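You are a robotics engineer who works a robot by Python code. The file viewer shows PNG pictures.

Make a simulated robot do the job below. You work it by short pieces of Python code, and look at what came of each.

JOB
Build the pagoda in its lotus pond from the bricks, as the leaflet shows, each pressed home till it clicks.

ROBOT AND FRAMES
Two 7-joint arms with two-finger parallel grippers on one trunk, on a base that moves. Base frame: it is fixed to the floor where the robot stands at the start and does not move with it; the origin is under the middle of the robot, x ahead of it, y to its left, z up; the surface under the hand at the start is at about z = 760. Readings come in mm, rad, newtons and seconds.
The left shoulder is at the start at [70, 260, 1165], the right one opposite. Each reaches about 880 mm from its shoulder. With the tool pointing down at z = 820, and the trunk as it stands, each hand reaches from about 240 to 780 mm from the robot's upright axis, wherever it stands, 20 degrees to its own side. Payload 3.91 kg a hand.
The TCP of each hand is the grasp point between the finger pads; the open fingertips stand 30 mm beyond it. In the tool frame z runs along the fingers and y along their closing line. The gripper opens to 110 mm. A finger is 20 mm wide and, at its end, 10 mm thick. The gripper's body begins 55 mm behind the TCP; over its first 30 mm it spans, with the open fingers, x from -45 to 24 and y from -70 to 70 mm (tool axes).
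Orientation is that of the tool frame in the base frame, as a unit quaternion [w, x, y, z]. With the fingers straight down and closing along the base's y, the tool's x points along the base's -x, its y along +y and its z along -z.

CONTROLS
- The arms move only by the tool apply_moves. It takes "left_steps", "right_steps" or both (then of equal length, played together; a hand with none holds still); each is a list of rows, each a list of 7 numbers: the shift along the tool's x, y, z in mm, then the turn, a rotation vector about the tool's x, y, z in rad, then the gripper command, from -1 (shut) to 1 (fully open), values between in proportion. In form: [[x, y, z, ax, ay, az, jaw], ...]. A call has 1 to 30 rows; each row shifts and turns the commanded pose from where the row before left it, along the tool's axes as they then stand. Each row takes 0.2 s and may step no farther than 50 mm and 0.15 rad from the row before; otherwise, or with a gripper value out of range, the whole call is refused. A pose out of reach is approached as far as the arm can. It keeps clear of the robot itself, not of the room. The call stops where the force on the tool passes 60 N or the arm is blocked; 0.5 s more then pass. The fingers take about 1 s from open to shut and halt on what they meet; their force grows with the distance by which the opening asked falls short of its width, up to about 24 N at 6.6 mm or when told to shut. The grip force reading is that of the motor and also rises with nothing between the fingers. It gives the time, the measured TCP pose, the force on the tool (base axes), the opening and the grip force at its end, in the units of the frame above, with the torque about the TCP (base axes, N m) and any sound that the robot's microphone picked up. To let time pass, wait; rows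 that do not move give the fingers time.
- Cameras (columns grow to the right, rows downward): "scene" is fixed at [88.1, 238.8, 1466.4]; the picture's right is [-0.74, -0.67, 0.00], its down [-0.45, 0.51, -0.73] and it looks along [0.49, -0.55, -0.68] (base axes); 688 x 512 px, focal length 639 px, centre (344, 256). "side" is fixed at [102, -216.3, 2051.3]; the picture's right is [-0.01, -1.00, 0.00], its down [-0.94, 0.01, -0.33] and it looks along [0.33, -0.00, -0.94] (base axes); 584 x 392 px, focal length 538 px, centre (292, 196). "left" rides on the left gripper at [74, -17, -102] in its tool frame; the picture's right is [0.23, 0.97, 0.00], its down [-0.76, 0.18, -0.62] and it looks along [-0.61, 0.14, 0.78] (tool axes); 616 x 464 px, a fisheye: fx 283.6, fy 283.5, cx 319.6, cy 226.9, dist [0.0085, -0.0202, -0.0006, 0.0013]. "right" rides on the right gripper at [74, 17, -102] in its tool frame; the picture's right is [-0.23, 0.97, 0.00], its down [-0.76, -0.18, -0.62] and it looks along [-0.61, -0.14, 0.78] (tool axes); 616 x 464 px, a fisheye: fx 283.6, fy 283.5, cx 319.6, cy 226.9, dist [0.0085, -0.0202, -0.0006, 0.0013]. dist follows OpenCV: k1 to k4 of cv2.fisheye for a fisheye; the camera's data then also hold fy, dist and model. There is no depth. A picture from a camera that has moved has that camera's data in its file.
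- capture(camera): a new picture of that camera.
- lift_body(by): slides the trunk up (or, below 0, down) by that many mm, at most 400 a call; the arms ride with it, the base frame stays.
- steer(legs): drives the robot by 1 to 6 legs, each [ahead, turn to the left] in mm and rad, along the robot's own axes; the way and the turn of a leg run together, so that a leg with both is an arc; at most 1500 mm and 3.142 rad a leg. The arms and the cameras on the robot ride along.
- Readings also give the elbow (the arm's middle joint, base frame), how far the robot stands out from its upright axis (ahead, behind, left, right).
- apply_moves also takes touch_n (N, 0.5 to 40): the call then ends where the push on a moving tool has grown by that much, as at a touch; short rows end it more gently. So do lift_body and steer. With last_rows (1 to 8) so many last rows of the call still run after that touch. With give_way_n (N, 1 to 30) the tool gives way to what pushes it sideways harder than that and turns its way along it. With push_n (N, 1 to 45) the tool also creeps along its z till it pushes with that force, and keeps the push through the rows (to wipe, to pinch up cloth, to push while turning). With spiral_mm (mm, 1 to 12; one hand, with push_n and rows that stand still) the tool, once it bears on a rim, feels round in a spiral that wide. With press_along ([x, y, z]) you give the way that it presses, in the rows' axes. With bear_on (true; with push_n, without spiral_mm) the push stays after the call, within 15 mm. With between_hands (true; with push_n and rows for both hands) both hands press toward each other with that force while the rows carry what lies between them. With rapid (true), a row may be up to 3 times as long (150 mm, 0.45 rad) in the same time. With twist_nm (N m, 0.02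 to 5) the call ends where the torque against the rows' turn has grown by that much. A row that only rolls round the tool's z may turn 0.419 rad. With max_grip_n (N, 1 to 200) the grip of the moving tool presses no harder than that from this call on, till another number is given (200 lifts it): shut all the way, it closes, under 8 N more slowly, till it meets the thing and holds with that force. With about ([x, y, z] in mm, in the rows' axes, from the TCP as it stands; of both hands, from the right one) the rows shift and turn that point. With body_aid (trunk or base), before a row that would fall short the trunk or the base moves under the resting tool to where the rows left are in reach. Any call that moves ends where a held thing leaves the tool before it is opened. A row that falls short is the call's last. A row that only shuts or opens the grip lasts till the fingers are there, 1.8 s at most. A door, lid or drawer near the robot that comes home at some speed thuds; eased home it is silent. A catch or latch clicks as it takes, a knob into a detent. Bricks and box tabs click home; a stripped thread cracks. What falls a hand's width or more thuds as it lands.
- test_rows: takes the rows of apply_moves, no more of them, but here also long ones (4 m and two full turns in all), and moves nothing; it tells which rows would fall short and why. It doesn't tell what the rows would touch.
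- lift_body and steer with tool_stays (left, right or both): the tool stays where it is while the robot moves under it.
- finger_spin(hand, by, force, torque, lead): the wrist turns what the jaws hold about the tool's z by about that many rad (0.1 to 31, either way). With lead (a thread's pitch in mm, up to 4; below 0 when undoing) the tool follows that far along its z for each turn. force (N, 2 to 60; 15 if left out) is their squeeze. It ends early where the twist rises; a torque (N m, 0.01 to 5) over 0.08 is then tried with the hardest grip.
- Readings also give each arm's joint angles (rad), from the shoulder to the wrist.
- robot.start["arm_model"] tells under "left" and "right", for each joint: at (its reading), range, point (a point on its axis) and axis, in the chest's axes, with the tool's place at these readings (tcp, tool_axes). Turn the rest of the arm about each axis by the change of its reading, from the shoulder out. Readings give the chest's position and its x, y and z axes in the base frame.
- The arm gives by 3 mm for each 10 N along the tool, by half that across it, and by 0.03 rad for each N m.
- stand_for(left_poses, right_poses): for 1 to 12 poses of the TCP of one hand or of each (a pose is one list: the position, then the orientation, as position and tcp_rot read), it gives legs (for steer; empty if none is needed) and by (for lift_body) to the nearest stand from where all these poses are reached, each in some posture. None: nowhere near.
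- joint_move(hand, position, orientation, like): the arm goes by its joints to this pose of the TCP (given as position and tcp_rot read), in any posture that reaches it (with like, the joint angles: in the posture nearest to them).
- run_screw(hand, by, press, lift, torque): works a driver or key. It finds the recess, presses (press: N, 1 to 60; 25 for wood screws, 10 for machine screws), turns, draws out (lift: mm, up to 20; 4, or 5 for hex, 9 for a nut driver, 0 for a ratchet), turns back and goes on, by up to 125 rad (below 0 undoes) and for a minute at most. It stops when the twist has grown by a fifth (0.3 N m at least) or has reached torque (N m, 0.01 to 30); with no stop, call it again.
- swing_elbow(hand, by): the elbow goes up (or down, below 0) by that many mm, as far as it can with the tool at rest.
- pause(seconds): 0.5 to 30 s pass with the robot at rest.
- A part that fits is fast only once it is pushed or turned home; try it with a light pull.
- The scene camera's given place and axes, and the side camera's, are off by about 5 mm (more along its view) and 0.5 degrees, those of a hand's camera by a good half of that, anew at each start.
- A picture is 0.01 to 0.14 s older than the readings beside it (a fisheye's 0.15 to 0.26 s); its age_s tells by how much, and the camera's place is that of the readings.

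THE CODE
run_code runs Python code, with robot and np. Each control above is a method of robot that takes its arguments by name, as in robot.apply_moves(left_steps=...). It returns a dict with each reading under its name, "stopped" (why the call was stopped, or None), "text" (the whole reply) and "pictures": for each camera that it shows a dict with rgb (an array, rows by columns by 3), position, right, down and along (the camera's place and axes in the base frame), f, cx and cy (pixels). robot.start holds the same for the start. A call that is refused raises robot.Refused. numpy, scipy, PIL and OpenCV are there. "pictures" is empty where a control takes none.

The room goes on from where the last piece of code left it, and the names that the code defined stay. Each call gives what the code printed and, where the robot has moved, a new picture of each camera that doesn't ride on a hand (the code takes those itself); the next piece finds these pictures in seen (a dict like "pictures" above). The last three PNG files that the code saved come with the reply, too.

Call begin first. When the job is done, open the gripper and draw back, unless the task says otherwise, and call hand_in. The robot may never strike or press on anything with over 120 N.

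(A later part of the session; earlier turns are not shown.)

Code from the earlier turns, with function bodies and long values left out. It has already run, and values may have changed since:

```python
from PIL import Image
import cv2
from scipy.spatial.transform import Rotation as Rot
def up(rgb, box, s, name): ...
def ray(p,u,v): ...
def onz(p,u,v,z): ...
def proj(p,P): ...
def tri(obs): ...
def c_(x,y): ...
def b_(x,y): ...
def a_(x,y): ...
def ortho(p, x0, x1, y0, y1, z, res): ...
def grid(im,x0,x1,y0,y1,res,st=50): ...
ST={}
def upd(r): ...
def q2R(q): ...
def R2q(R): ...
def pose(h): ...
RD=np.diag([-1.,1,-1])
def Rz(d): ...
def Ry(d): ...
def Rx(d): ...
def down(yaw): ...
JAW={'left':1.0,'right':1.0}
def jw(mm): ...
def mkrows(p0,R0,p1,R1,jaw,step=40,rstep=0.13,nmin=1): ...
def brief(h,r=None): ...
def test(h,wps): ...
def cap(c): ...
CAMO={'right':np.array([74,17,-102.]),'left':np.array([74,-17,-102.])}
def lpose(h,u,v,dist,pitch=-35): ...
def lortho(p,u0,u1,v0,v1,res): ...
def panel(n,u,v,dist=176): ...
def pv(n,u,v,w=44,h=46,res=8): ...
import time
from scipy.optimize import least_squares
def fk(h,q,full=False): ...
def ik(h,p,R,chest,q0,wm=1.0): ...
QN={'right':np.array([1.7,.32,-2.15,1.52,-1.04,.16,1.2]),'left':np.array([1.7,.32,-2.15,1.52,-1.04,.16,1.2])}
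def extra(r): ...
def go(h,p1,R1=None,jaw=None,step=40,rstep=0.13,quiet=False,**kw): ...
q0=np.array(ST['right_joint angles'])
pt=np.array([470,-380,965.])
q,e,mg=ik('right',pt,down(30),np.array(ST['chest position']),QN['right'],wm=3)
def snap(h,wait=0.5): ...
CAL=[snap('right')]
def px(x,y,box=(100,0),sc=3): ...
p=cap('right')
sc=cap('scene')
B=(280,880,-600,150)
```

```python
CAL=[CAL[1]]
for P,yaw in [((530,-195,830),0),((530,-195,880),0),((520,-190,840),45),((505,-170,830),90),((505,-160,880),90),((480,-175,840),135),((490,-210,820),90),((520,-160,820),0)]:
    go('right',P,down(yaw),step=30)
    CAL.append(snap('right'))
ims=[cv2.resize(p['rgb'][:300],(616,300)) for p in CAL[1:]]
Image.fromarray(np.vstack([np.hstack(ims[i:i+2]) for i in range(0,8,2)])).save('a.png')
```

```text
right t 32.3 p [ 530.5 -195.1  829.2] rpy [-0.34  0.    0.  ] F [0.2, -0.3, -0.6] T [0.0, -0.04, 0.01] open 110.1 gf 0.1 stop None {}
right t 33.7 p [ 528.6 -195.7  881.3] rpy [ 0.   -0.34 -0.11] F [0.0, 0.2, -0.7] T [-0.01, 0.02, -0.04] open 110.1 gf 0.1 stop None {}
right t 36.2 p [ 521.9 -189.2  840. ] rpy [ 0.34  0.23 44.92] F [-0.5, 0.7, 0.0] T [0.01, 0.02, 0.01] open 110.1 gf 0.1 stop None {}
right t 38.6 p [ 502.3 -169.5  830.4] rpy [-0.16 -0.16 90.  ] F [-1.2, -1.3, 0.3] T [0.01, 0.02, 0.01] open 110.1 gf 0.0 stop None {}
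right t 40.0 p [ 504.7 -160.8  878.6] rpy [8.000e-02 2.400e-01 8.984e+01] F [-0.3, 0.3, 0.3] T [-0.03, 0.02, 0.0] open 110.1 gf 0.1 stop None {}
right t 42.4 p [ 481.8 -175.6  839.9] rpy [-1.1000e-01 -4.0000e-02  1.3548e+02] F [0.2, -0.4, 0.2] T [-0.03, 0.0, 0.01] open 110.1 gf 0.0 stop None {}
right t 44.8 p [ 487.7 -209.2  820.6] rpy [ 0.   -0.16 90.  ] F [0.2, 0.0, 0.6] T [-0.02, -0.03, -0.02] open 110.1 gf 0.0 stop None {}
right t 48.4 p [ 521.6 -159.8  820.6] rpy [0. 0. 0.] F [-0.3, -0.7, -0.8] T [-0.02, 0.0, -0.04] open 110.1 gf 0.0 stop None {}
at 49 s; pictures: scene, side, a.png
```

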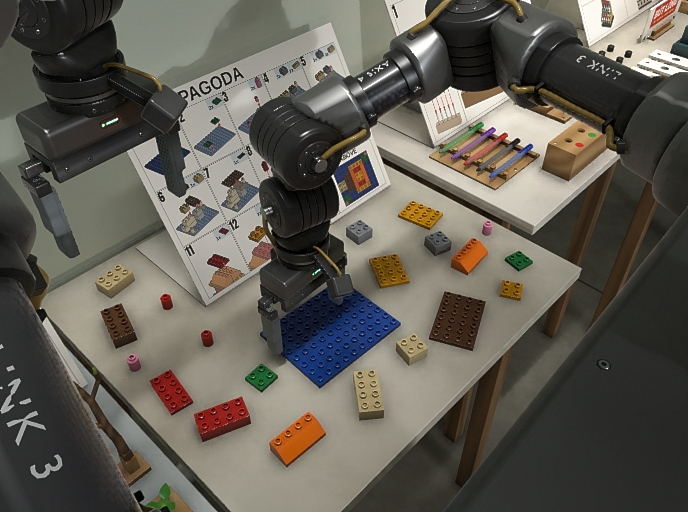

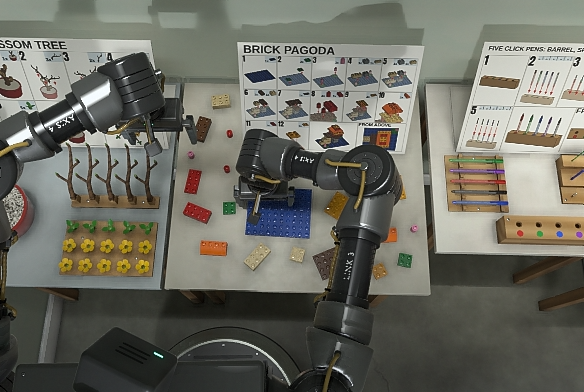

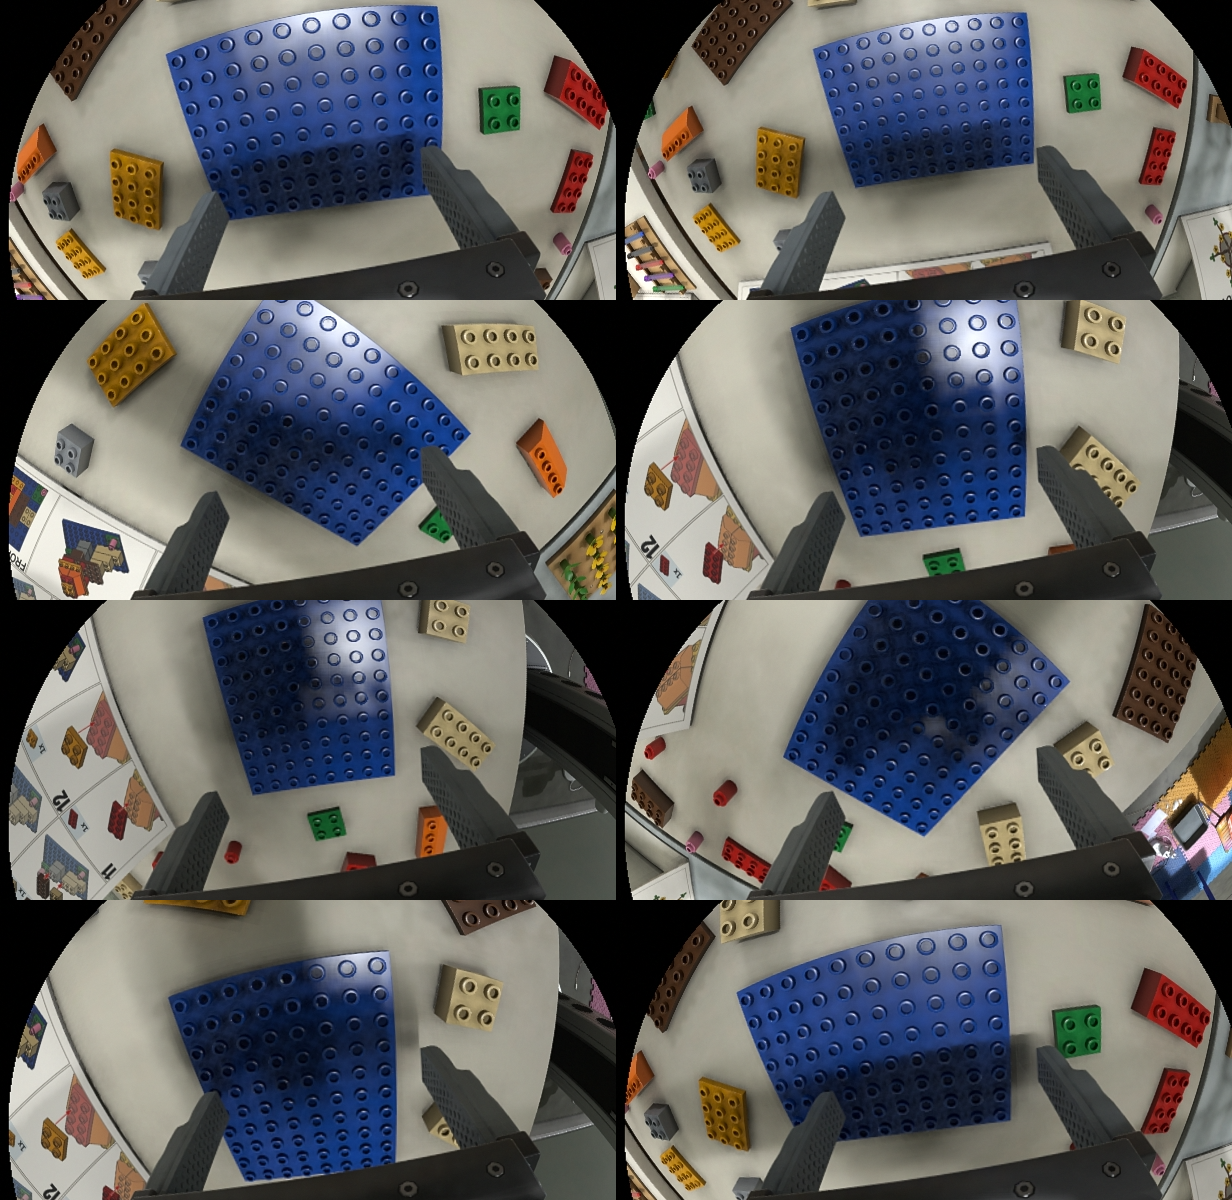

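```python
from scipy.ndimage import map_coordinates, gaussian_filter
G=dict(P=16.,GAP=0.1,PH=6.4,BH=19.2,SR=4.7,SI=3.0,SH=3.6,RR=7.8,LIP=3.4)
def TT(R=np.eye(3),t=(0,0,0)):
    T=np.eye(4);T[:3,:3]=R;T[:3,3]=t;return T
def inv(T): return TT(T[:3,:3].T,-T[:3,:3].T@T[:3,3])
def ap(T,X): return np.asarray(X,float)@T[:3,:3].T+T[:3,3]
def v2T(v): return TT(cv2.Rodrigues(np.array(v[3:6],float))[0],v[:3])
def T2v(T): return np.r_[T[:3,3],cv2.Rodrigues(T[:3,:3])[0].ravel()]
def camT(p):
    M=np.array([p['right'],p['down'],p['along']],float).T
    u,_,vt=np.linalg.svd(M); return TT(u@vt,p['position'])
def pc(p,c):
    r=np.hypot(c[...,0],c[...,1]); th=np.arctan2(r,c[...,2]); k=p['dist']; t2=th*th
    sc=th*(1+k[0]*t2+k[1]*t2**2+k[2]*t2**3+k[3]*t2**4)/np.maximum(r,1e-9)
    return np.stack([p['cx']+p['f']*c[...,0]*sc,p['cy']+p['fy']*c[...,1]*sc],-1)
def part(kind,nx,ny,h,T=None,name=''): return dict(kind=kind,nx=nx,ny=ny,hk=h,T=np.eye(4) if T is None else T,name=name)
def dims(b): return b['nx']*G['P']/2-G['GAP'],b['ny']*G['P']/2-G['GAP'],G[b['hk']]
def studs(b):
    xs=(np.arange(b['nx'])-(b['nx']-1)/2)*G['P']; ys=(np.arange(b['ny'])-(b['ny']-1)/2)*G['P']
    if b['kind']=='slope': ys=ys[-1:]      # slope: high side at +y, falls toward -y
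    return np.array([(x,y) for x in xs for y in ys])
def solids(b):
    a,c,h=dims(b); S=[]
    if b['kind']=='round': S.append(('cyl',np.zeros((1,2)),G['RR'],0,h))
    else:
        N=[[1,0,0],[-1,0,0],[0,1,0],[0,-1,0],[0,0,1],[0,0,-1]];D=[a,a,c,c,h,0]
        if b['kind']=='slope':
            n=np.array([0,-(h-G['LIP']),c]);n/=np.linalg.norm(n);N.append(n);D.append(n[2]*h)
        S.append(('poly',np.array(N,float),np.array(D,float)))
    S.append(('cyl',studs(b),G['SR'],h-1,h+G['SH']))
    return S
def hit(S,X,C,e=0.12):
    d=C-X; out=np.zeros(len(X),bool)
    for s_ in S:
        if s_[0]=='poly':
            nd=d@s_[1].T; nx=(s_[2]-e)-X@s_[1].T
            nd=np.where(np.abs(nd)<1e-9,1e-9,nd); t=nx/nd
            t0=np.where(nd<0,t,0).max(1).clip(0); t1=np.where(nd>0,t,1).min(1)
            out|=t0<t1
        else:
            _,cs,r,z0,z1=s_; r=r-e
            dz=np.where(np.abs(d[:,2])<1e-9,1e-9,d[:,2]); ta=(z0+e-X[:,2])/dz; tb=(z1-e-X[:,2])/dz
            t0=np.minimum(ta,tb).clip(0); t1=np.maximum(ta,tb).clip(None,1); ok=np.where(t0<t1)[0]
            if len(ok)==0: continue
            o=X[ok,None,:2]-cs[None]; dd=d[ok,None,:2]
            t=(-(o*dd).sum(-1)/((dd*dd).sum(-1)+1e-9)).clip(t0[ok,None],t1[ok,None])
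            out[ok]|=(((o+dd*t[...,None])**2).sum(-1)<r*r).any(1)
    return out
def edges(b,C,ds=1.5):
    a,c,h=dims(b); X=[];Tn=[];K=[]
    def seg(p,q,k):
        p=np.array(p,float);q=np.array(q,float);L=np.linalg.norm(q-p)
        if L<2.5: return
        u=np.linspace(1.0,L-1.0,max(2,int(L/ds)))[:,None]; X.append(p+(q-p)/L*u);Tn.append(np.tile((q-p)/L,(len(u),1)));K.append(np.full(len(u),k))
    def circ(cs,r,z,k,n=16):
        an=np.arange(n)*2*np.pi/n; e=np.stack([np.cos(an),np.sin(an),0*an],1)
        for cc in cs: X.append(np.r_[cc,z]+r*e);Tn.append(np.stack([-e[:,1],e[:,0],0*an],1));K.append(np.full(n,k))
    if b['kind']=='round':
        R=G['RR']; circ([(0,0)],R,h,0,32); circ([(0,0)],R,0,1,32)
        D=np.hypot(C[0],C[1])
        if D>R*1.2:
            a0=np.arctan2(C[1],C[0]); da=np.arccos(R/D)
            for an in(a0+da,a0-da): seg((R*np.cos(an),R*np.sin(an),0),(R*np.cos(an),R*np.sin(an),h),2)
    else:
        cn=[(a,c),(-a,c),(-a,-c),(a,-c)]
        for i in range(4): seg((*cn[i],0),(*cn[(i+1)%4],0),1)
        if b['kind']=='box':
            for i in range(4): seg((*cn[i],h),(*cn[(i+1)%4],h),0); seg((*cn[i],0),(*cn[i],h),2)
        else:
            L=G['LIP']
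            for y,z in((c,h),(0,h),(-c,L)): seg((-a,y,z),(a,y,z),0)
            for x in(a,-a): seg((x,c,h),(x,0,h),0);seg((x,0,h),(x,-c,L),0);seg((x,c,0),(x,c,h),2)
    circ(studs(b),G['SR'],h+G['SH'],3); circ(studs(b),G['SR'],h,4); circ(studs(b),G['SI'],h+G['SH'],5)
    return np.vstack(X),np.vstack(Tn),np.concatenate(K)
NOM={'right':([-0.23,0.97,0],[-0.76,-0.18,-0.62],[-0.61,-0.14,0.78]),'left':([0.23,0.97,0],[-0.76,0.18,-0.62],[-0.61,0.14,0.78])}
HE={}
for h in NOM:
    u,_,vt=np.linalg.svd(np.array(NOM[h],float).T); HE[h]=TT(u@vt,CAMO[h])
HE['right']=TT(Rot.from_matrix([p['R'].T@camT(p)[:3,:3] for p in CAL]).mean().as_matrix(),CAMO['right']); HE0=dict(HE)
BOXN=np.array([[1,0,0],[-1,0,0],[0,1,0],[0,-1,0],[0,0,1],[0,0,-1.]])
def boxs(x0,x1,y0,y1,z0,z1): return ('poly',BOXN,np.array([x1,-x0,y1,-y0,z1,-z0],float))
FM=[4.0]
def handsolids(op):
    m=FM[0]; o=op/2
    return [boxs(-10-m,10+m,o-m,o+12+m,-60,30+m),boxs(-10-m,10+m,-o-12-m,-o+m,-60,30+m),boxs(-12-m,12+m,o-m,o+20+m,-60,8),boxs(-12-m,12+m,-o-20-m,-o+m,-60,8),boxs(-45,24+m,-80,80,-120,-55+m)]
def prep(p):
    if 'F' not in p:
        f=np.sqrt(p['rgb'].astype(np.float32)/255.)*0.5+p['rgb'].astype(np.float32)/255.*0.5
        p['F']=cv2.GaussianBlur(f*255,(0,0),0.6)
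    return p['F']
def visible_edges(p,parts,Tcm,occ=(),kinds=(0,1,2,3,4,5)):
    # parts in model frame; occ: list of (part, Tcam<-its model)
    Xs=[];Ts=[];Ks=[];Is=[]
    for i,b in enumerate(parts):
        Tc=Tcm@b['T']; X,Tn,K=edges(b,inv(Tc)[:3,3]); m=np.isin(K,kinds)
        Xs.append(ap(b['T'],X[m]));Ts.append(Tn[m]@b['T'][:3,:3].T);Ks.append(K[m]);Is.append(np.full(m.sum(),i))
    X=np.vstack(Xs);Tn=np.vstack(Ts);K=np.concatenate(Ks);I=np.concatenate(Is)
    Xc=ap(Tcm,X); uv=pc(p,Xc)
    ok=(uv[:,0]>4)&(uv[:,0]<611)&(uv[:,1]>3)&(uv[:,1]<459)&(np.hypot(uv[:,0]-p['cx'],uv[:,1]-p['cy'])<298)
    for b,T in [(b,Tcm) for b in parts]+list(occ):
        Tb=inv(T@b['T']); idx=np.where(ok)[0]
        ok[idx[hit(solids(b),ap(Tb,Xc[idx]),Tb[:3,3])]]=False
    H=HE[p['h']]; idx=np.where(ok)[0]
    ok[idx[hit(handsolids(p['open']),ap(H,Xc[idx]),H[:3,3])]]=False
    return X[ok],Tn[ok],K[ok],I[ok]
def match(p,X,Tn,Tcm,rng_):
    F=prep(p); uv=pc(p,ap(Tcm,X)); t=pc(p,ap(Tcm,X+0.2*Tn))-uv; t/=np.linalg.norm(t,axis=1,keepdims=True)+1e-9
    n=np.stack([-t[:,1],t[:,0]],1); st=0.25
    ss=np.arange(-rng_-1,rng_+1.01,st); prof=0
    for a in(-0.8,0,0.8):
        q=(uv+a*t)[:,None]+n[:,None]*ss[None,:,None]
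        prof=prof+np.stack([map_coordinates(F[...,c],[q[...,1],q[...,0]],order=1,mode='nearest') for c in range(3)],-1)/3
    g=np.linalg.norm(prof[:,4:]-prof[:,:-4],axis=-1); sg=ss[2:-2]
    g=gaussian_filter(g,(0,1.0))
    loc=np.zeros_like(g,bool); loc[:,1:-1]=(g[:,1:-1]>=g[:,:-2])&(g[:,1:-1]>g[:,2:])
    sc=g*loc*np.exp(-0.5*(sg/(rng_*0.8))**2); j=sc.argmax(1).clip(1,len(sg)-2); r=np.arange(len(j))
    den=g[r,j-1]-2*g[r,j]+g[r,j+1]; off=np.where(np.abs(den)>1e-9,0.5*(g[r,j-1]-g[r,j+1])/np.where(np.abs(den)>1e-9,den,1),0).clip(-1,1)
    return uv+n*(sg[j]+off*st)[:,None],n,g[r,j]*(sc.max(1)>0)
KW=np.array([1,1,1,.35,.25,.35])
def fit(views,parts,T0,dof=(0,1,2,3,4,5),ranges=(8,5,3,2,1.5,1.5),kinds=(0,1,2,3,4,5),prior=None,ret=False):
    # views: list of (picture, Tcam<-frame, occ); T0: frame<-model. Update in model frame.
    T=T0.copy(); dof=list(dof)
    for rg_ in ranges:
        D=[]
        for p,Tcf,occ in views:
            kk=kinds if rg_<4 else [k for k in kinds if k<3]
            X,Tn,K,I=visible_edges(p,parts,Tcf@T,occ,kk)
            if len(X)==0: continue
            m,n,g=match(p,X,Tn,Tcf@T,rg_); w=KW[K]*np.clip((g-3)/20,0,1)
            D.append((p,Tcf,X,m,n,w,K,I))
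        def res(T_): return np.concatenate([((pc(p,ap(Tcf@T_,X))-m)*n).sum(1) for p,Tcf,X,m,n,w,K,I in D])
        W=np.concatenate([d[5] for d in D])
        for it in range(4):
            r=res(T); J=[]
            for k in dof:
                v=np.zeros(6); e=0.02 if k<3 else 2e-4; v[k]=e; J.append((res(T@v2T(v))-r)/e)
            J=np.array(J).T; c=max(0.35,rg_*(0.6 if it==0 else 0.25)); w=W/(1+(r/c)**2)
            A=J.T@(J*w[:,None])+np.eye(len(dof))*1e-6; bb=-J.T@(w*r)
            if prior is not None:
                pw=(1.0/np.array(prior,float)[dof])**2; A=A+np.diag(pw); bb=bb-pw*T2v(inv(T0)@T)[dof]
            v=np.zeros(6); v[dof]=np.linalg.solve(A,bb); T=T@v2T(v)
    r=res(T); info=dict(n=int((W>0.1).sum()),med=float(np.median(np.abs(r[W>0.1]))),sd=np.sqrt(np.diag(np.linalg.inv(A))),D=D,r=r,W=W)
    return T,info
def overlay(p,items,box=None,sc=4,pad=14,kinds=(0,1,2,3,4)):
    pts=[]
    for j,(parts,Tcm,col) in enumerate(items):
        occ=[(b,T) for k,(ps,T,_) in enumerate(items) if k!=j for b in ps]
        X,_,K,_=visible_edges(p,parts,Tcm,occ,kinds); pts.append((pc(p,ap(Tcm,X)),col))
    if box is None:
        al=np.vstack([a for a,_ in pts]); box=(max(0,int(al[:,0].min()-pad)),max(0,int(al[:,1].min()-pad)),min(616,int(al[:,0].max()+pad)),min(464,int(al[:,1].max()+pad)))
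    im=cv2.resize(p['rgb'][box[1]:box[3],box[0]:box[2]],None,fx=sc,fy=sc,interpolation=cv2.INTER_CUBIC)
    for a,col in pts:
        for u,v in (a-[box[0],box[1]]+.5)*sc-.5: cv2.circle(im,(int(round(u)),int(round(v))),1,col,-1)
    return im
def save(im,n): Image.fromarray(im).save(n)
# model frame of the plate: x along rows (away from robot), y to the left, origin bottom centre
BASE=part('box',8,10,'PH',name='blue')
Twm0=TT(Rz(-4.2),(505.5,-193,760))
for p in CAL:
    t0=time.time()
    T,inf=fit([(p,np.eye(4),())],[BASE],inv(camT(p))@Twm0,ranges=(12,8,5,3,2,1.5,1.5))
    p['Tcm']=T; W=camT(p)@T
    print(W[:3,3].round(2),Rot.from_matrix(W[:3,:3]).as_euler('xyz',degrees=True).round(2),inf['n'],round(inf['med'],2),inf['sd'][:3].round(2),round(time.time()-t0,1))
save(overlay(CAL[8],[([BASE],CAL[8]['Tcm'],(255,255,0))],sc=5),'a.png')
```

```text
[ 505.34 -192.66  761.29] [-0.06 -0.11 -4.18] 2549 0.26 [0.04 0.04 0.09] 1.1
[ 505.29 -192.83  759.92] [-0.19 -0.08 -4.23] 2931 0.29 [0.04 0.04 0.09] 1.2
[ 506.09 -193.69  760.4 ] [-0.27  0.15 -4.32] 3138 0.35 [0.05 0.05 0.13] 1.2
[ 507.12 -193.48  760.21] [-0.08  0.04 -4.27] 2920 0.3 [0.05 0.04 0.11] 1.2
[ 505.63 -193.25  760.96] [ 0.1  -0.17 -4.28] 2938 0.33 [0.04 0.05 0.1 ] 1.2
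[ 507.19 -193.01  759.96] [ 0.18  0.25 -4.25] 3037 0.42 [0.05 0.06 0.16] 1.1
[ 508.38 -192.28  760.77] [-0.04 -0.34 -4.21] 2938 0.35 [0.04 0.05 0.11] 1.1
[ 508.96 -193.38  763.45] [ 0.84  3.69 -4.01] 1743 0.64 [0.06 0.06 0.15] 1.0
[ 505.53 -193.45  761.6 ] [-0.19  0.12 -4.16] 2921 0.29 [0.04 0.04 0.08] 1.3
at 49 s; pictures: a.png
```

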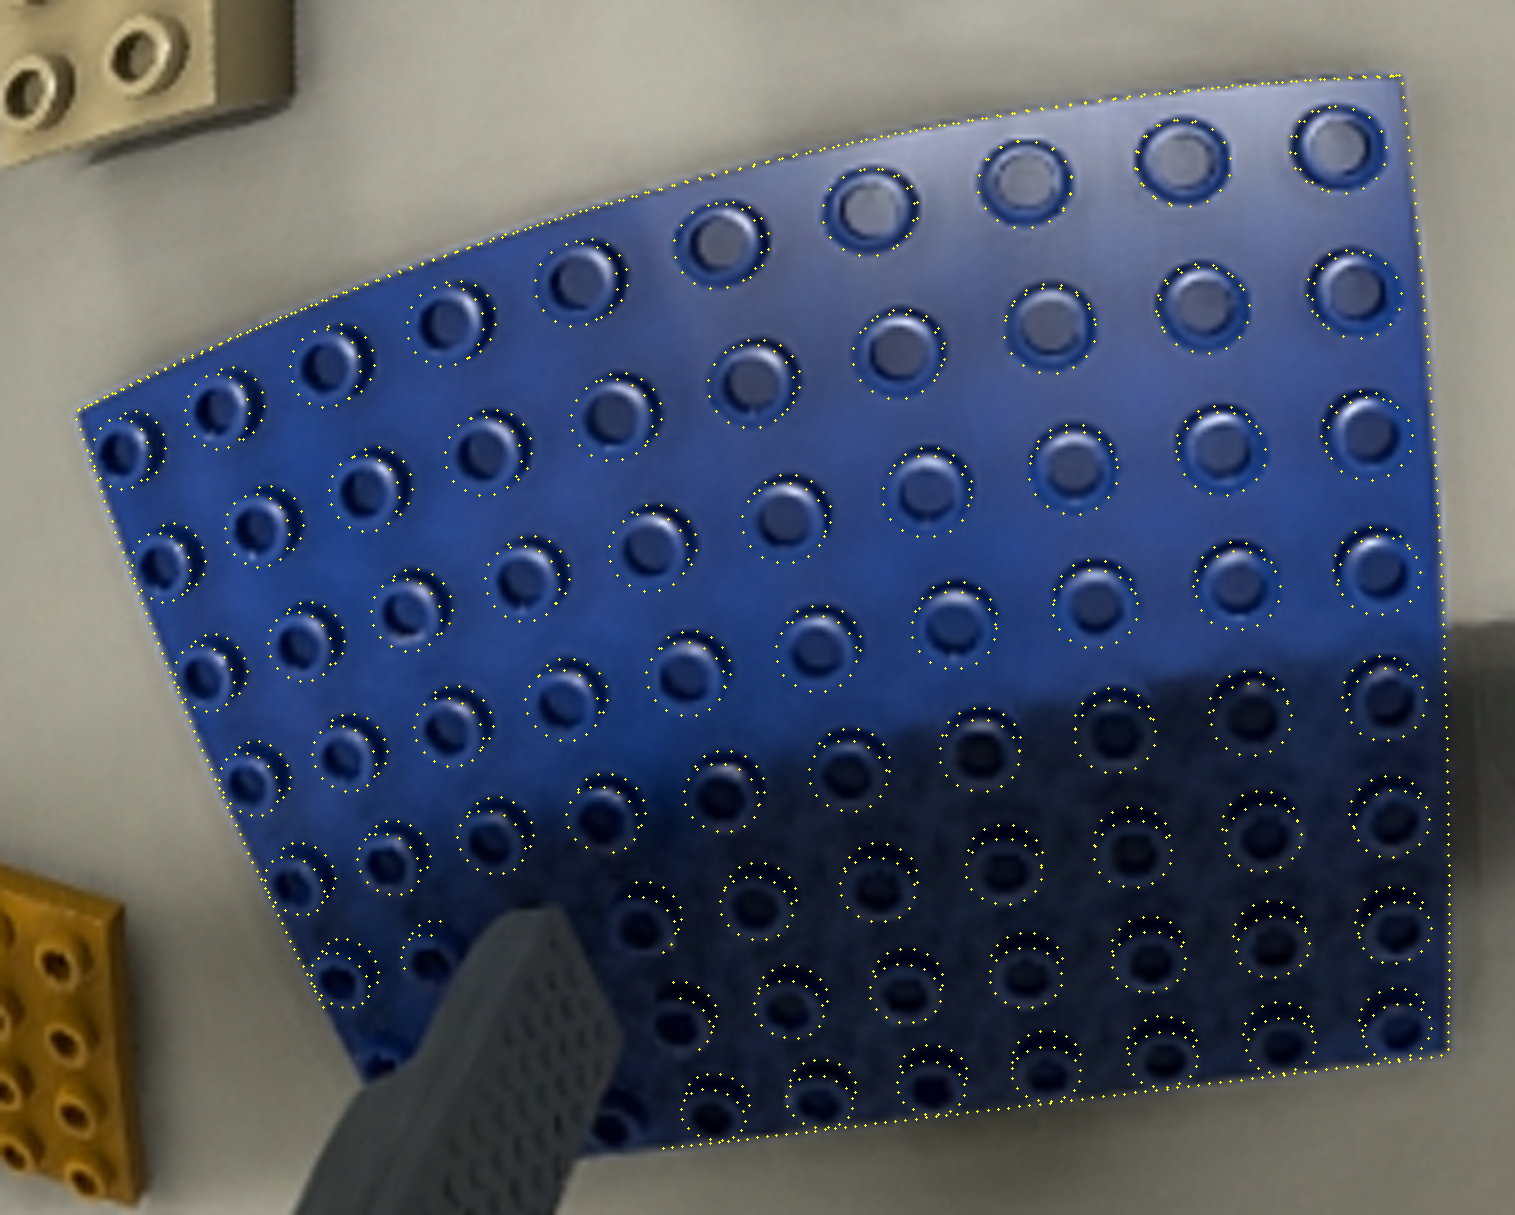

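```python
def fit2(views,parts,T0,prior=(5,5,1.5,.006,.006,.1),coarse=(12,8,5,4),fine=(3,2,1.5,1.5),cdof=(0,1,5),**kw):
    T=T0
    if coarse: T,_=fit(views,parts,T0,dof=cdof,ranges=coarse,**kw)
    return fit(views,parts,T,ranges=fine,prior=prior,**kw)
Twm0=TT(Rz(-4.25),(506.5,-193,760.5))
for p in CAL:
    T,inf=fit2([(p,np.eye(4),())],[BASE],inv(camT(p))@Twm0); p['Tcm']=T
def score(p,parts,Tcm,kinds):
    X,Tn,K,I=visible_edges(p,parts,Tcm,(),kinds); F=prep(p)
    uv=pc(p,ap(Tcm,X)); t=pc(p,ap(Tcm,X+0.2*Tn))-uv; t/=np.linalg.norm(t,axis=1,keepdims=True); n=np.stack([-t[:,1],t[:,0]],1)
    f=lambda q: np.stack([map_coordinates(F[...,c],[q[:,1],q[:,0]],order=1) for c in range(3)],-1)
    return np.linalg.norm(f(uv+.5*n)-f(uv-.5*n),axis=1).mean()
def scan(key,vals,kinds):
    o=G[key]; out=[]
    for v in vals:
        G[key]=v; out.append(np.mean([score(p,[BASE],p['Tcm'],kinds) for p in CAL[::2]]))
    G[key]=o; print(key,kinds,[f'{v:.1f}:{x:.1f}' for v,x in zip(vals,out)])
scan('SR',np.arange(4.2,5.5,.1),(4,)); scan('SR',np.arange(4.2,5.5,.1),(3,)); scan('SI',np.arange(2.4,3.8,.1),(5,)); scan('SH',np.arange(2,5.5,.25),(5,)); scan('GAP',np.arange(-.4,.7,.1),(0,))
for p in CAL:
    W=camT(p)@p['Tcm']; print(W[:3,3].round(2),Rot.from_matrix(W[:3,:3]).as_euler('xyz',degrees=True).round(2))
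up(CAL[8]['rgb'],(420,0,616,200),7,'a.png')
up(CAL[3]['rgb'],(410,0,590,220),6,'b.png')
```

```text
SR (4,) ['4.2:19.9', '4.3:20.3', '4.4:21.3', '4.5:22.7', '4.6:24.3', '4.7:25.4', '4.8:25.8', '4.9:25.4', '5.0:24.1', '5.1:22.3', '5.2:19.9', '5.3:17.4', '5.4:14.8']
SR (3,) ['4.2:22.0', '4.3:23.0', '4.4:23.7', '4.5:24.1', '4.6:24.0', '4.7:23.5', '4.8:22.4', '4.9:21.0', '5.0:19.2', '5.1:17.5', '5.2:15.8', '5.3:14.3', '5.4:13.1']
SI (5,) ['2.4:22.9', '2.5:25.3', '2.6:27.6', '2.7:29.6', '2.8:31.0', '2.9:31.7', '3.0:31.6', '3.1:30.6', '3.2:28.7', '3.3:26.2', '3.4:23.6', '3.5:21.1', '3.6:19.1', '3.7:17.8']
SH (5,) ['2.0:20.8', '2.2:21.6', '2.5:23.2', '2.8:25.3', '3.0:27.6', '3.2:29.6', '3.5:31.2', '3.8:32.1', '4.0:32.3', '4.2:31.9', '4.5:30.8', '4.8:29.3', '5.0:27.4', '5.2:25.4']
GAP (0,) ['-0.4:28.8', '-0.3:32.3', '-0.2:35.6', '-0.1:38.7', '-0.0:41.3', '0.1:43.2', '0.2:44.3', '0.3:44.3', '0.4:43.5', '0.5:41.8', '0.6:39.4']
[ 505.34 -192.66  761.28] [-0.05 -0.09 -4.18]
[ 505.28 -192.83  759.94] [-0.16 -0.07 -4.22]
[ 506.09 -193.71  760.41] [-0.18  0.1  -4.31]
[ 507.12 -193.49  760.21] [-0.06  0.03 -4.27]
[ 505.63 -193.26  760.97] [ 0.08 -0.13 -4.28]
[ 507.17 -192.99  759.97] [ 0.12  0.15 -4.26]
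[ 508.39 -192.27  760.75] [-0.04 -0.25 -4.2 ]
[ 508.   -193.31  761.08] [ 0.35 -0.26 -4.12]
[ 505.53 -193.46  761.6 ] [-0.16  0.11 -4.15]
at 49 s; pictures: a.png, b.png
```

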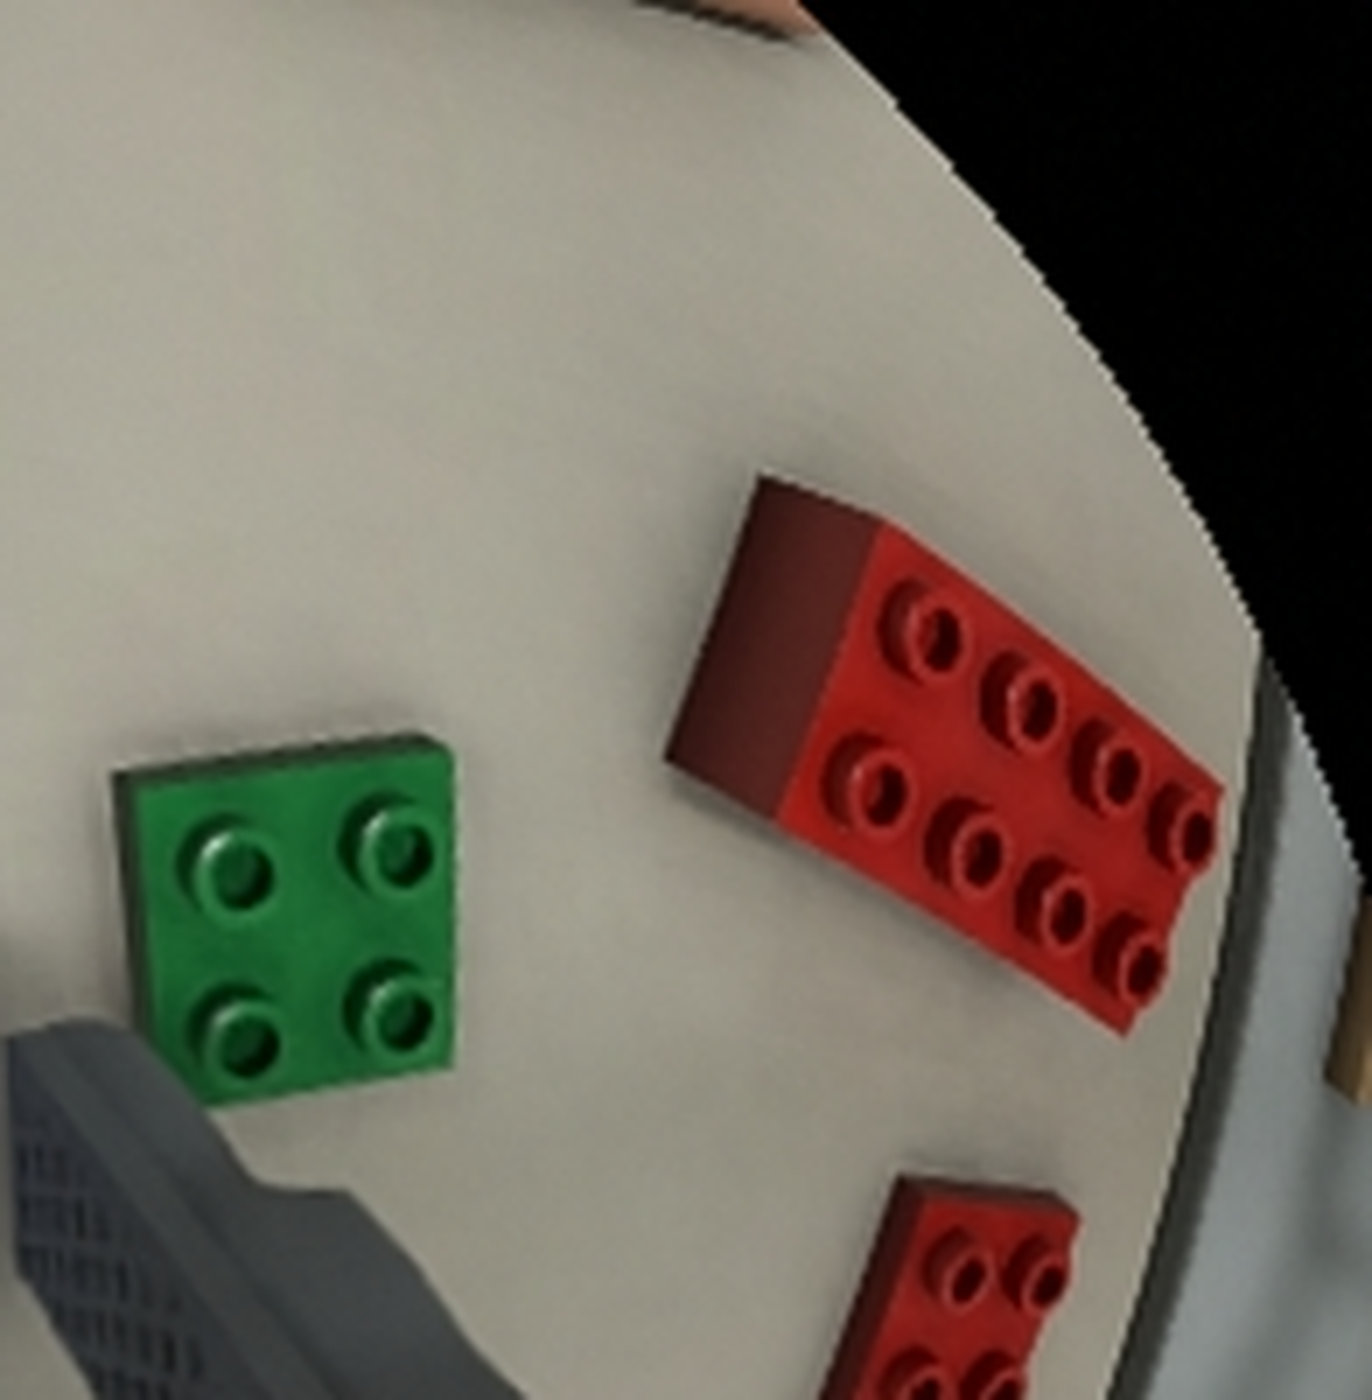

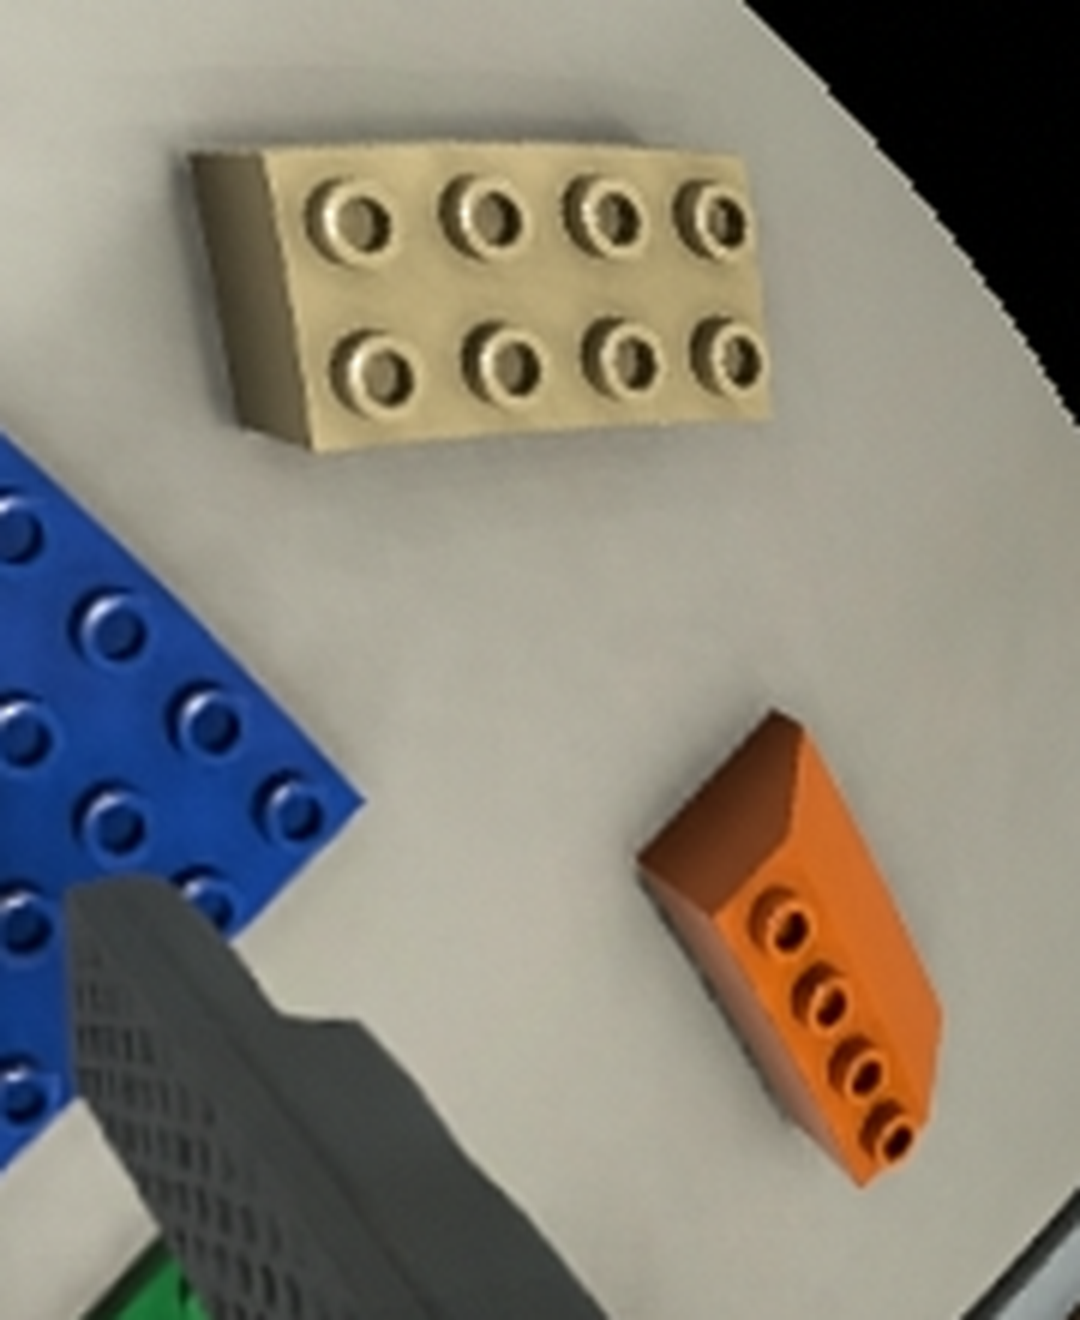

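```python
G.update(SH=4.3,GAP=0.2,SR=4.7,SI=2.95)
for it in range(2):
    for p in CAL:
        T,inf=fit2([(p,np.eye(4),())],[BASE],p['Tcm'],coarse=(),fine=(2,1.5,1.5),prior=(5,5,3,.02,.02,.1)); p['Tcm']=T
    print(inf['med'])
scan('SH',np.arange(3.4,5.2,.2),(5,));scan('SH',np.arange(3.4,5.2,.2),(3,)); scan('GAP',np.arange(-.1,.7,.1),(0,)); scan('PH',np.arange(5.6,7.3,.2),(0,3,4,5))
def toolT(p):
    # mean of two readings: TCP pose and camera place
    A=TT(p['R'],p['tcp']); B=camT(p)@inv(HE0[p['h']])
    R=Rot.from_matrix([A[:3,:3],B[:3,:3]]).mean().as_matrix()
    return TT(R,(A[:3,3]+B[:3,3])/2)
def calib(h,CAL,Twm0):
    def f(v):
        H=HE0[h]@v2T(v[:6]); M=Twm0@TT(Rz(v[9]),v[6:9]); r=[]
        for p in CAL:
            E=inv(toolT(p))@M@inv(p['Tcm'])@inv(H); e=T2v(E); r+= [e[:3]/0.6,e[3:]/0.003]
        return np.r_[np.concatenate(r),v[:3]/3,v[3:6]/0.006]
    r=least_squares(f,np.zeros(10)); v=r.x
    print(v.round(4),np.sqrt(np.diag(np.linalg.inv(r.jac.T@r.jac))).round(4))
    print((r.fun[:6*len(CAL)].reshape(-1,6)*[.6,.6,.6,.172,.172,.172]).round(2))
    return HE0[h]@v2T(v[:6]),Twm0@TT(Rz(v[9]),v[6:9])
HE['right'],TWM=calib('right',CAL,Twm0); print(HE['right'].round(4),TWM.round(3))
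for p in CAL: print((T2v(inv(TT(p['R'],p['tcp']))@camT(p)@inv(HE0['right']))*[1,1,1,57.3,57.3,57.3]).round(2))
```

```text
0.23676975890080426
0.23630642045674766
SH (5,) ['3.4:29.2', '3.6:30.9', '3.8:32.2', '4.0:33.1', '4.2:33.5', '4.4:33.5', '4.6:33.0', '4.8:32.1', '5.0:30.9']
SH (3,) ['3.4:21.2', '3.6:22.3', '3.8:23.2', '4.0:23.9', '4.2:24.3', '4.4:24.4', '4.6:24.2', '4.8:23.6', '5.0:22.9']
GAP (0,) ['-0.1:39.2', '0.0:41.7', '0.1:43.4', '0.2:44.2', '0.3:44.1', '0.4:43.2', '0.5:41.2', '0.6:38.6']
PH (0, 3, 4, 5) ['5.6:26.9', '5.8:28.1', '6.0:29.0', '6.2:29.6', '6.4:29.9', '6.6:29.7', '6.8:29.1', '7.0:28.2', '7.2:27.0']
[ 0.4106  1.1453  1.1055  0.0032  0.0041  0.0016 -0.2764  0.6458 -0.4795
  0.101 ] [3.9360e-01 1.8825e+00 2.3459e+00 1.0000e-03 3.2000e-03 4.0000e-03
 2.6810e-01 2.6730e-01 3.0009e+00 2.9340e-01]
[[ 0.03 -0.55  0.88  0.06  0.1   0.05]
 [-0.33 -0.08 -0.71  0.    0.01  0.05]
 [ 0.14  0.43 -0.02 -0.03 -0.03 -0.06]
 [ 0.55  0.66 -0.06  0.02 -0.    0.  ]
 [-0.03 -1.19  0.34 -0.05 -0.   -0.03]
 [-0.09  0.32 -0.79  0.15  0.04 -0.02]
 [-0.14  0.64  0.03  0.08 -0.19 -0.07]
 [-0.21 -0.37 -0.23 -0.28  0.2   0.05]
 [ 0.01  0.15  0.58 -0.01 -0.08  0.01]]
[[-2.258000e-01 -7.635000e-01 -6.050000e-01  7.236360e+01]
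 [ 9.742000e-01 -1.791000e-01 -1.375000e-01  1.704000e+01]
 [-3.400000e-03 -6.205000e-01  7.842000e-01 -1.018484e+02]
 [ 0.000000e+00  0.000000e+00  0.000000e+00  1.000000e+00]] [[ 9.97000e-01  7.20000e-02  0.00000e+00  5.06272e+02]
 [-7.20000e-02  9.97000e-01  0.00000e+00 -1.92335e+02]
 [ 0.00000e+00  0.00000e+00  1.00000e+00  7.60020e+02]
 [ 0.00000e+00  0.00000e+00  0.00000e+00  1.00000e+00]]
[-0.46 -0.06  0.01 -0.06  0.06  0.02]
[-0.97  0.77 -0.37 -0.02 -0.01  0.12]
[-1.9   0.76 -0.3   0.06  0.2   0.07]
[-0.66  0.32  0.45 -0.08 -0.06  0.13]
[-0.43  1.06 -0.31  0.07 -0.1   0.03]
[-0.69  0.25 -1.04 -0.18 -0.1   0.01]
[-0.27  0.34 -0.23  0.16  0.03 -0.11]
[-0.26 -1.59 -0.99  0.05 -0.05 -0.08]
[-1.05  0.16 -0.58  0.01  0.02 -0.19]
at 49 s; pictures: none, as the robot has not moved
```

```python
np.set_printoptions(suppress=True,linewidth=160)
MODEL=[BASE]
def Tcw(p): return inv(toolT(p)@HE[p['h']])
def locate(p,occ=(),coarse=(8,5,4),prior=(5,5,1.5,.005,.005,.1)):
    global TWM
    T,inf=fit2([(p,np.eye(4),occ)],MODEL,Tcw(p)@TWM,coarse=coarse,prior=prior)
    p['Tcm']=T; p['inf']=(inf['n'],round(inf['med'],2)); p['Tmt']=inv(T)@inv(HE[p['h']])
    return p['Tmt']
def desc(Tmt):
    return np.r_[Tmt[:3,3],Rot.from_matrix(Tmt[:3,:3]@RD.T).as_euler('xyz',degrees=True)].round(2)
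def rel(h,d=(0,0,0),rv=(0,0,0),n=1,jaw=None,tail=0,**kw):
    if jaw is not None: JAW[h]=jaw
    rows=[[*map(float,np.array(d)/n),*map(float,np.array(rv)/n),JAW[h]]]*n+[[0,0,0,0,0,0,JAW[h]]]*tail
    r=upd(robot.apply_moves(**{h+'_steps':rows},**kw)); extra(r); return r
go('right',[600,-190,820],down(0),jaw=jw(34))
go('right',[600,-190,797],down(0))
p=snap('right'); print(desc(locate(p)),p['inf'])
for d in [(0.5,0,0),(0.5,0,0),(-0.5,0,0),(-0.5,0,0),(0,.5,0),(0,.5,0),(0,-.5,0),(0,-.5,0),(0,0,.5),(0,0,-.5),(0,0,0)]:
    rel('right',d); p=snap('right'); print(d,desc(locate(p,coarse=(4,))),p['inf'],p['tcp'])
```

```text
right t 50.4 p [ 601.4 -191.4  819.1] rpy [0.12 0.23 0.23] F [0.2, 0.4, 0.6] T [-0.02, 0.06, 0.01] open 33.7 gf 0.1 stop None {}
right t 51.1 p [ 598.6 -187.7  797.9] rpy [-0.23 -0.12 -0.46] F [0.1, -0.2, -0.7] T [-0.03, 0.0, 0.01] open 33.7 gf 0.1 stop None {}
[92.11 10.93 37.25 -0.31 -0.11  3.8 ] (1828, 0.23)
(0.5, 0, 0) [92.16 10.86 36.34 -0.31 -0.16  3.81] (1818, 0.23) [ 597.5 -187.9  797.1]
(0.5, 0, 0) [90.88 10.74 36.04 -0.32 -0.12  3.8 ] (1869, 0.22) [ 597.5 -187.5  797.3]
(-0.5, 0, 0) [91.69 11.46 35.78 -0.34 -0.12  3.81] (1835, 0.23) [ 597.6 -187.7  796.4]
(-0.5, 0, 0) [92.58 10.66 36.58 -0.33 -0.13  3.8 ] (1801, 0.23) [ 598.9 -188.3  795.7]
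(0, 0.5, 0) [92.03 11.27 37.37 -0.33 -0.13  3.8 ] (1828, 0.23) [ 598.9 -189.1  797.9]
(0, 0.5, 0) [92.12 12.68 37.2  -0.33 -0.15  3.8 ] (1858, 0.22) [ 598.4 -186.2  797.2]
(0, -0.5, 0) [92.25 11.18 36.95 -0.3  -0.15  3.81] (1827, 0.23) [ 597.8 -187.7  798.2]
(0, -0.5, 0) [92.28 11.28 36.93 -0.32 -0.14  3.81] (1824, 0.23) [ 597.8 -187.6  798.3]
(0, 0, 0.5) [92.28 11.27 36.95 -0.32 -0.15  3.81] (1820, 0.24) [ 598.7 -188.   797.9]
(0, 0, -0.5) [92.2  10.9  36.61 -0.33 -0.14  3.8 ] (1835, 0.23) [ 599.1 -187.5  797.7]
   >> left_mean force: [0.19, 0.37, 0.02]
   >> right_mean force: [-0.03, 0.03, 0.33]
(0, 0, 0) [92.22 10.92 36.64 -0.32 -0.14  3.81] (1812, 0.23) [ 599.1 -187.6  797.8]
at 62 s; pictures: scene, side
```

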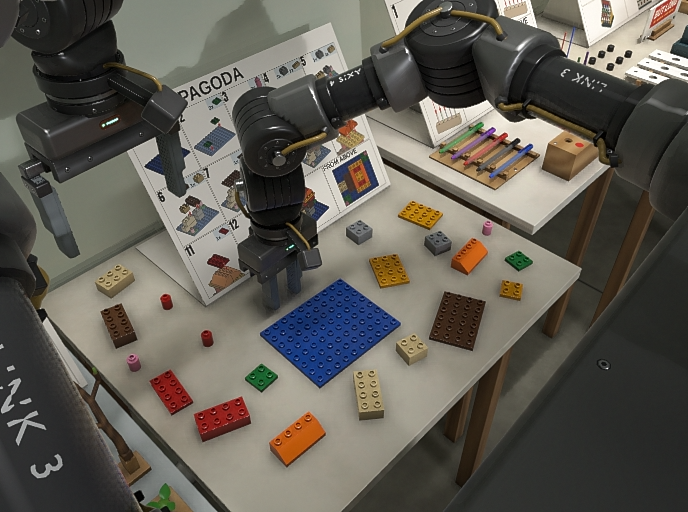

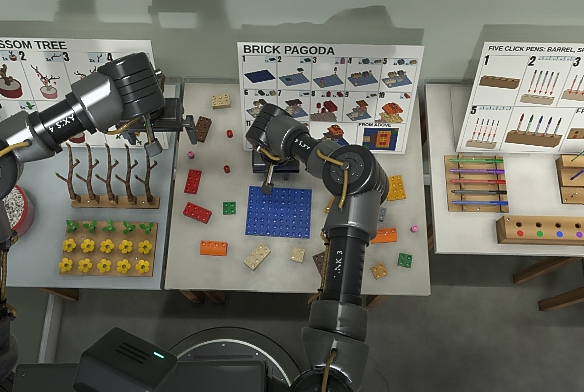

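```python
def trial(d,**kw):
    rel('right',d,**kw); p=snap('right'); print(d,kw,desc(locate(p,coarse=(4,))),p['tcp'],ST['chest position'],ST['right_joint angles'])
for i in range(4): trial((0,0,-2))
for i in range(4): trial((0,0,2),n=4)
trial((0,0,-8),touch_n=5)
for i in range(4): trial((0,0,2),touch_n=5)
for i in range(5): trial((0,0.2,0))
```

```text
(0, 0, -2) {} [93.07 11.61 38.42 -0.32 -0.13  3.81] [ 599.4 -187.9  797.8] [-0.3, 1.4, 1166.7] [1.588, 0.276, -2.037, 1.272, -1.136, 0.141, 2.602]
(0, 0, -2) {} [94.   10.69 40.83 -0.32 -0.14  3.8 ] [ 600.1 -188.8  801.8] [-0.4, 1.4, 1166.7] [1.592, 0.278, -2.035, 1.272, -1.14, 0.145, 2.599]
(0, 0, -2) {} [92.98 10.57 43.59 -0.32 -0.16  3.81] [ 598.8 -188.7  804.2] [-0.3, 1.4, 1166.7] [1.597, 0.281, -2.032, 1.283, -1.143, 0.143, 2.604]
(0, 0, -2) {} [93.21 10.45 45.36 -0.33 -0.18  3.8 ] [ 600.7 -188.7  805.4] [-0.3, 1.4, 1166.7] [1.599, 0.283, -2.03, 1.285, -1.147, 0.145, 2.604]
(0, 0, 2) {'n': 4} [93.34 11.82 42.37 -0.32 -0.12  3.82] [ 599.3 -188.4  804.5] [-0.3, 1.4, 1166.7] [1.593, 0.278, -2.03, 1.276, -1.143, 0.143, 2.602]
(0, 0, 2) {'n': 4} [92.24 11.41 40.97 -0.33 -0.13  3.8 ] [ 598.3 -188.1  801.6] [-0.3, 1.4, 1166.7] [1.592, 0.279, -2.03, 1.281, -1.143, 0.138, 2.604]
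(0, 0, 2) {'n': 4} [92.41 11.39 39.72 -0.34 -0.12  3.8 ] [ 598.9 -186.7  800.2] [-0.3, 1.4, 1166.7] [1.588, 0.279, -2.03, 1.278, -1.141, 0.138, 2.602]
(0, 0, 2) {'n': 4} [92.82 11.19 38.22 -0.31 -0.12  3.81] [ 600.  -189.2  798.3] [-0.4, 1.4, 1166.7] [1.585, 0.278, -2.032, 1.274, -1.14, 0.138, 2.601]
(0, 0, -8) {'touch_n': 5} [92.12 11.13 46.28 -0.34 -0.17  3.79] [ 598.8 -188.2  806.5] [-0.4, 1.4, 1166.7] [1.599, 0.284, -2.023, 1.29, -1.152, 0.14, 2.606]
(0, 0, 2) {'touch_n': 5} [91.44 11.79 43.79 -0.32 -0.14  3.81] [ 598.8 -187.4  804.3] [-0.3, 1.4, 1166.7] [1.593, 0.283, -2.023, 1.288, -1.15, 0.136, 2.608]
(0, 0, 2) {'touch_n': 5} [92.33 11.03 41.58 -0.31 -0.11  3.82] [ 599.3 -188.2  801.8] [-0.3, 1.4, 1166.7] [1.59, 0.281, -2.025, 1.281, -1.147, 0.136, 2.601]
(0, 0, 2) {'touch_n': 5} [91.81 11.7  39.4  -0.32 -0.14  3.8 ] [ 598.3 -187.7  798.7] [-0.3, 1.4, 1166.7] [1.585, 0.281, -2.025, 1.279, -1.145, 0.133, 2.602]
(0, 0, 2) {'touch_n': 5} [92.06 11.6  37.17 -0.31 -0.15  3.82] [ 598.6 -188.7  797.8] [-0.3, 1.4, 1166.7] [1.581, 0.279, -2.025, 1.274, -1.143, 0.133, 2.599]
(0, 0.2, 0) {} [92.07 11.58 37.16 -0.31 -0.15  3.81] [ 598.6 -188.8  797.9] [-0.3, 1.4, 1166.7] [1.581, 0.279, -2.025, 1.274, -1.143, 0.133, 2.599]
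(0, 0.2, 0) {} [93.   10.79 37.94 -0.32 -0.14  3.8 ] [ 599.6 -188.4  799.5] [-0.3, 1.4, 1166.7] [1.583, 0.279, -2.026, 1.271, -1.143, 0.134, 2.595]
(0, 0.2, 0) {} [92.97 10.82 37.94 -0.32 -0.14  3.81] [ 599.6 -188.4  799.4] [-0.3, 1.4, 1166.7] [1.583, 0.279, -2.026, 1.272, -1.143, 0.134, 2.595]
(0, 0.2, 0) {} [92.39 11.49 37.68 -0.31 -0.12  3.82] [ 599.6 -187.8  797.6] [-0.3, 1.4, 1166.7] [1.581, 0.279, -2.025, 1.274, -1.143, 0.133, 2.599]
(0, 0.2, 0) {} [92.08 12.06 37.26 -0.32 -0.14  3.81] [ 599.4 -187.8  798.1] [-0.4, 1.4, 1166.7] [1.581, 0.278, -2.025, 1.274, -1.143, 0.133, 2.599]
at 82 s; pictures: scene, side
```

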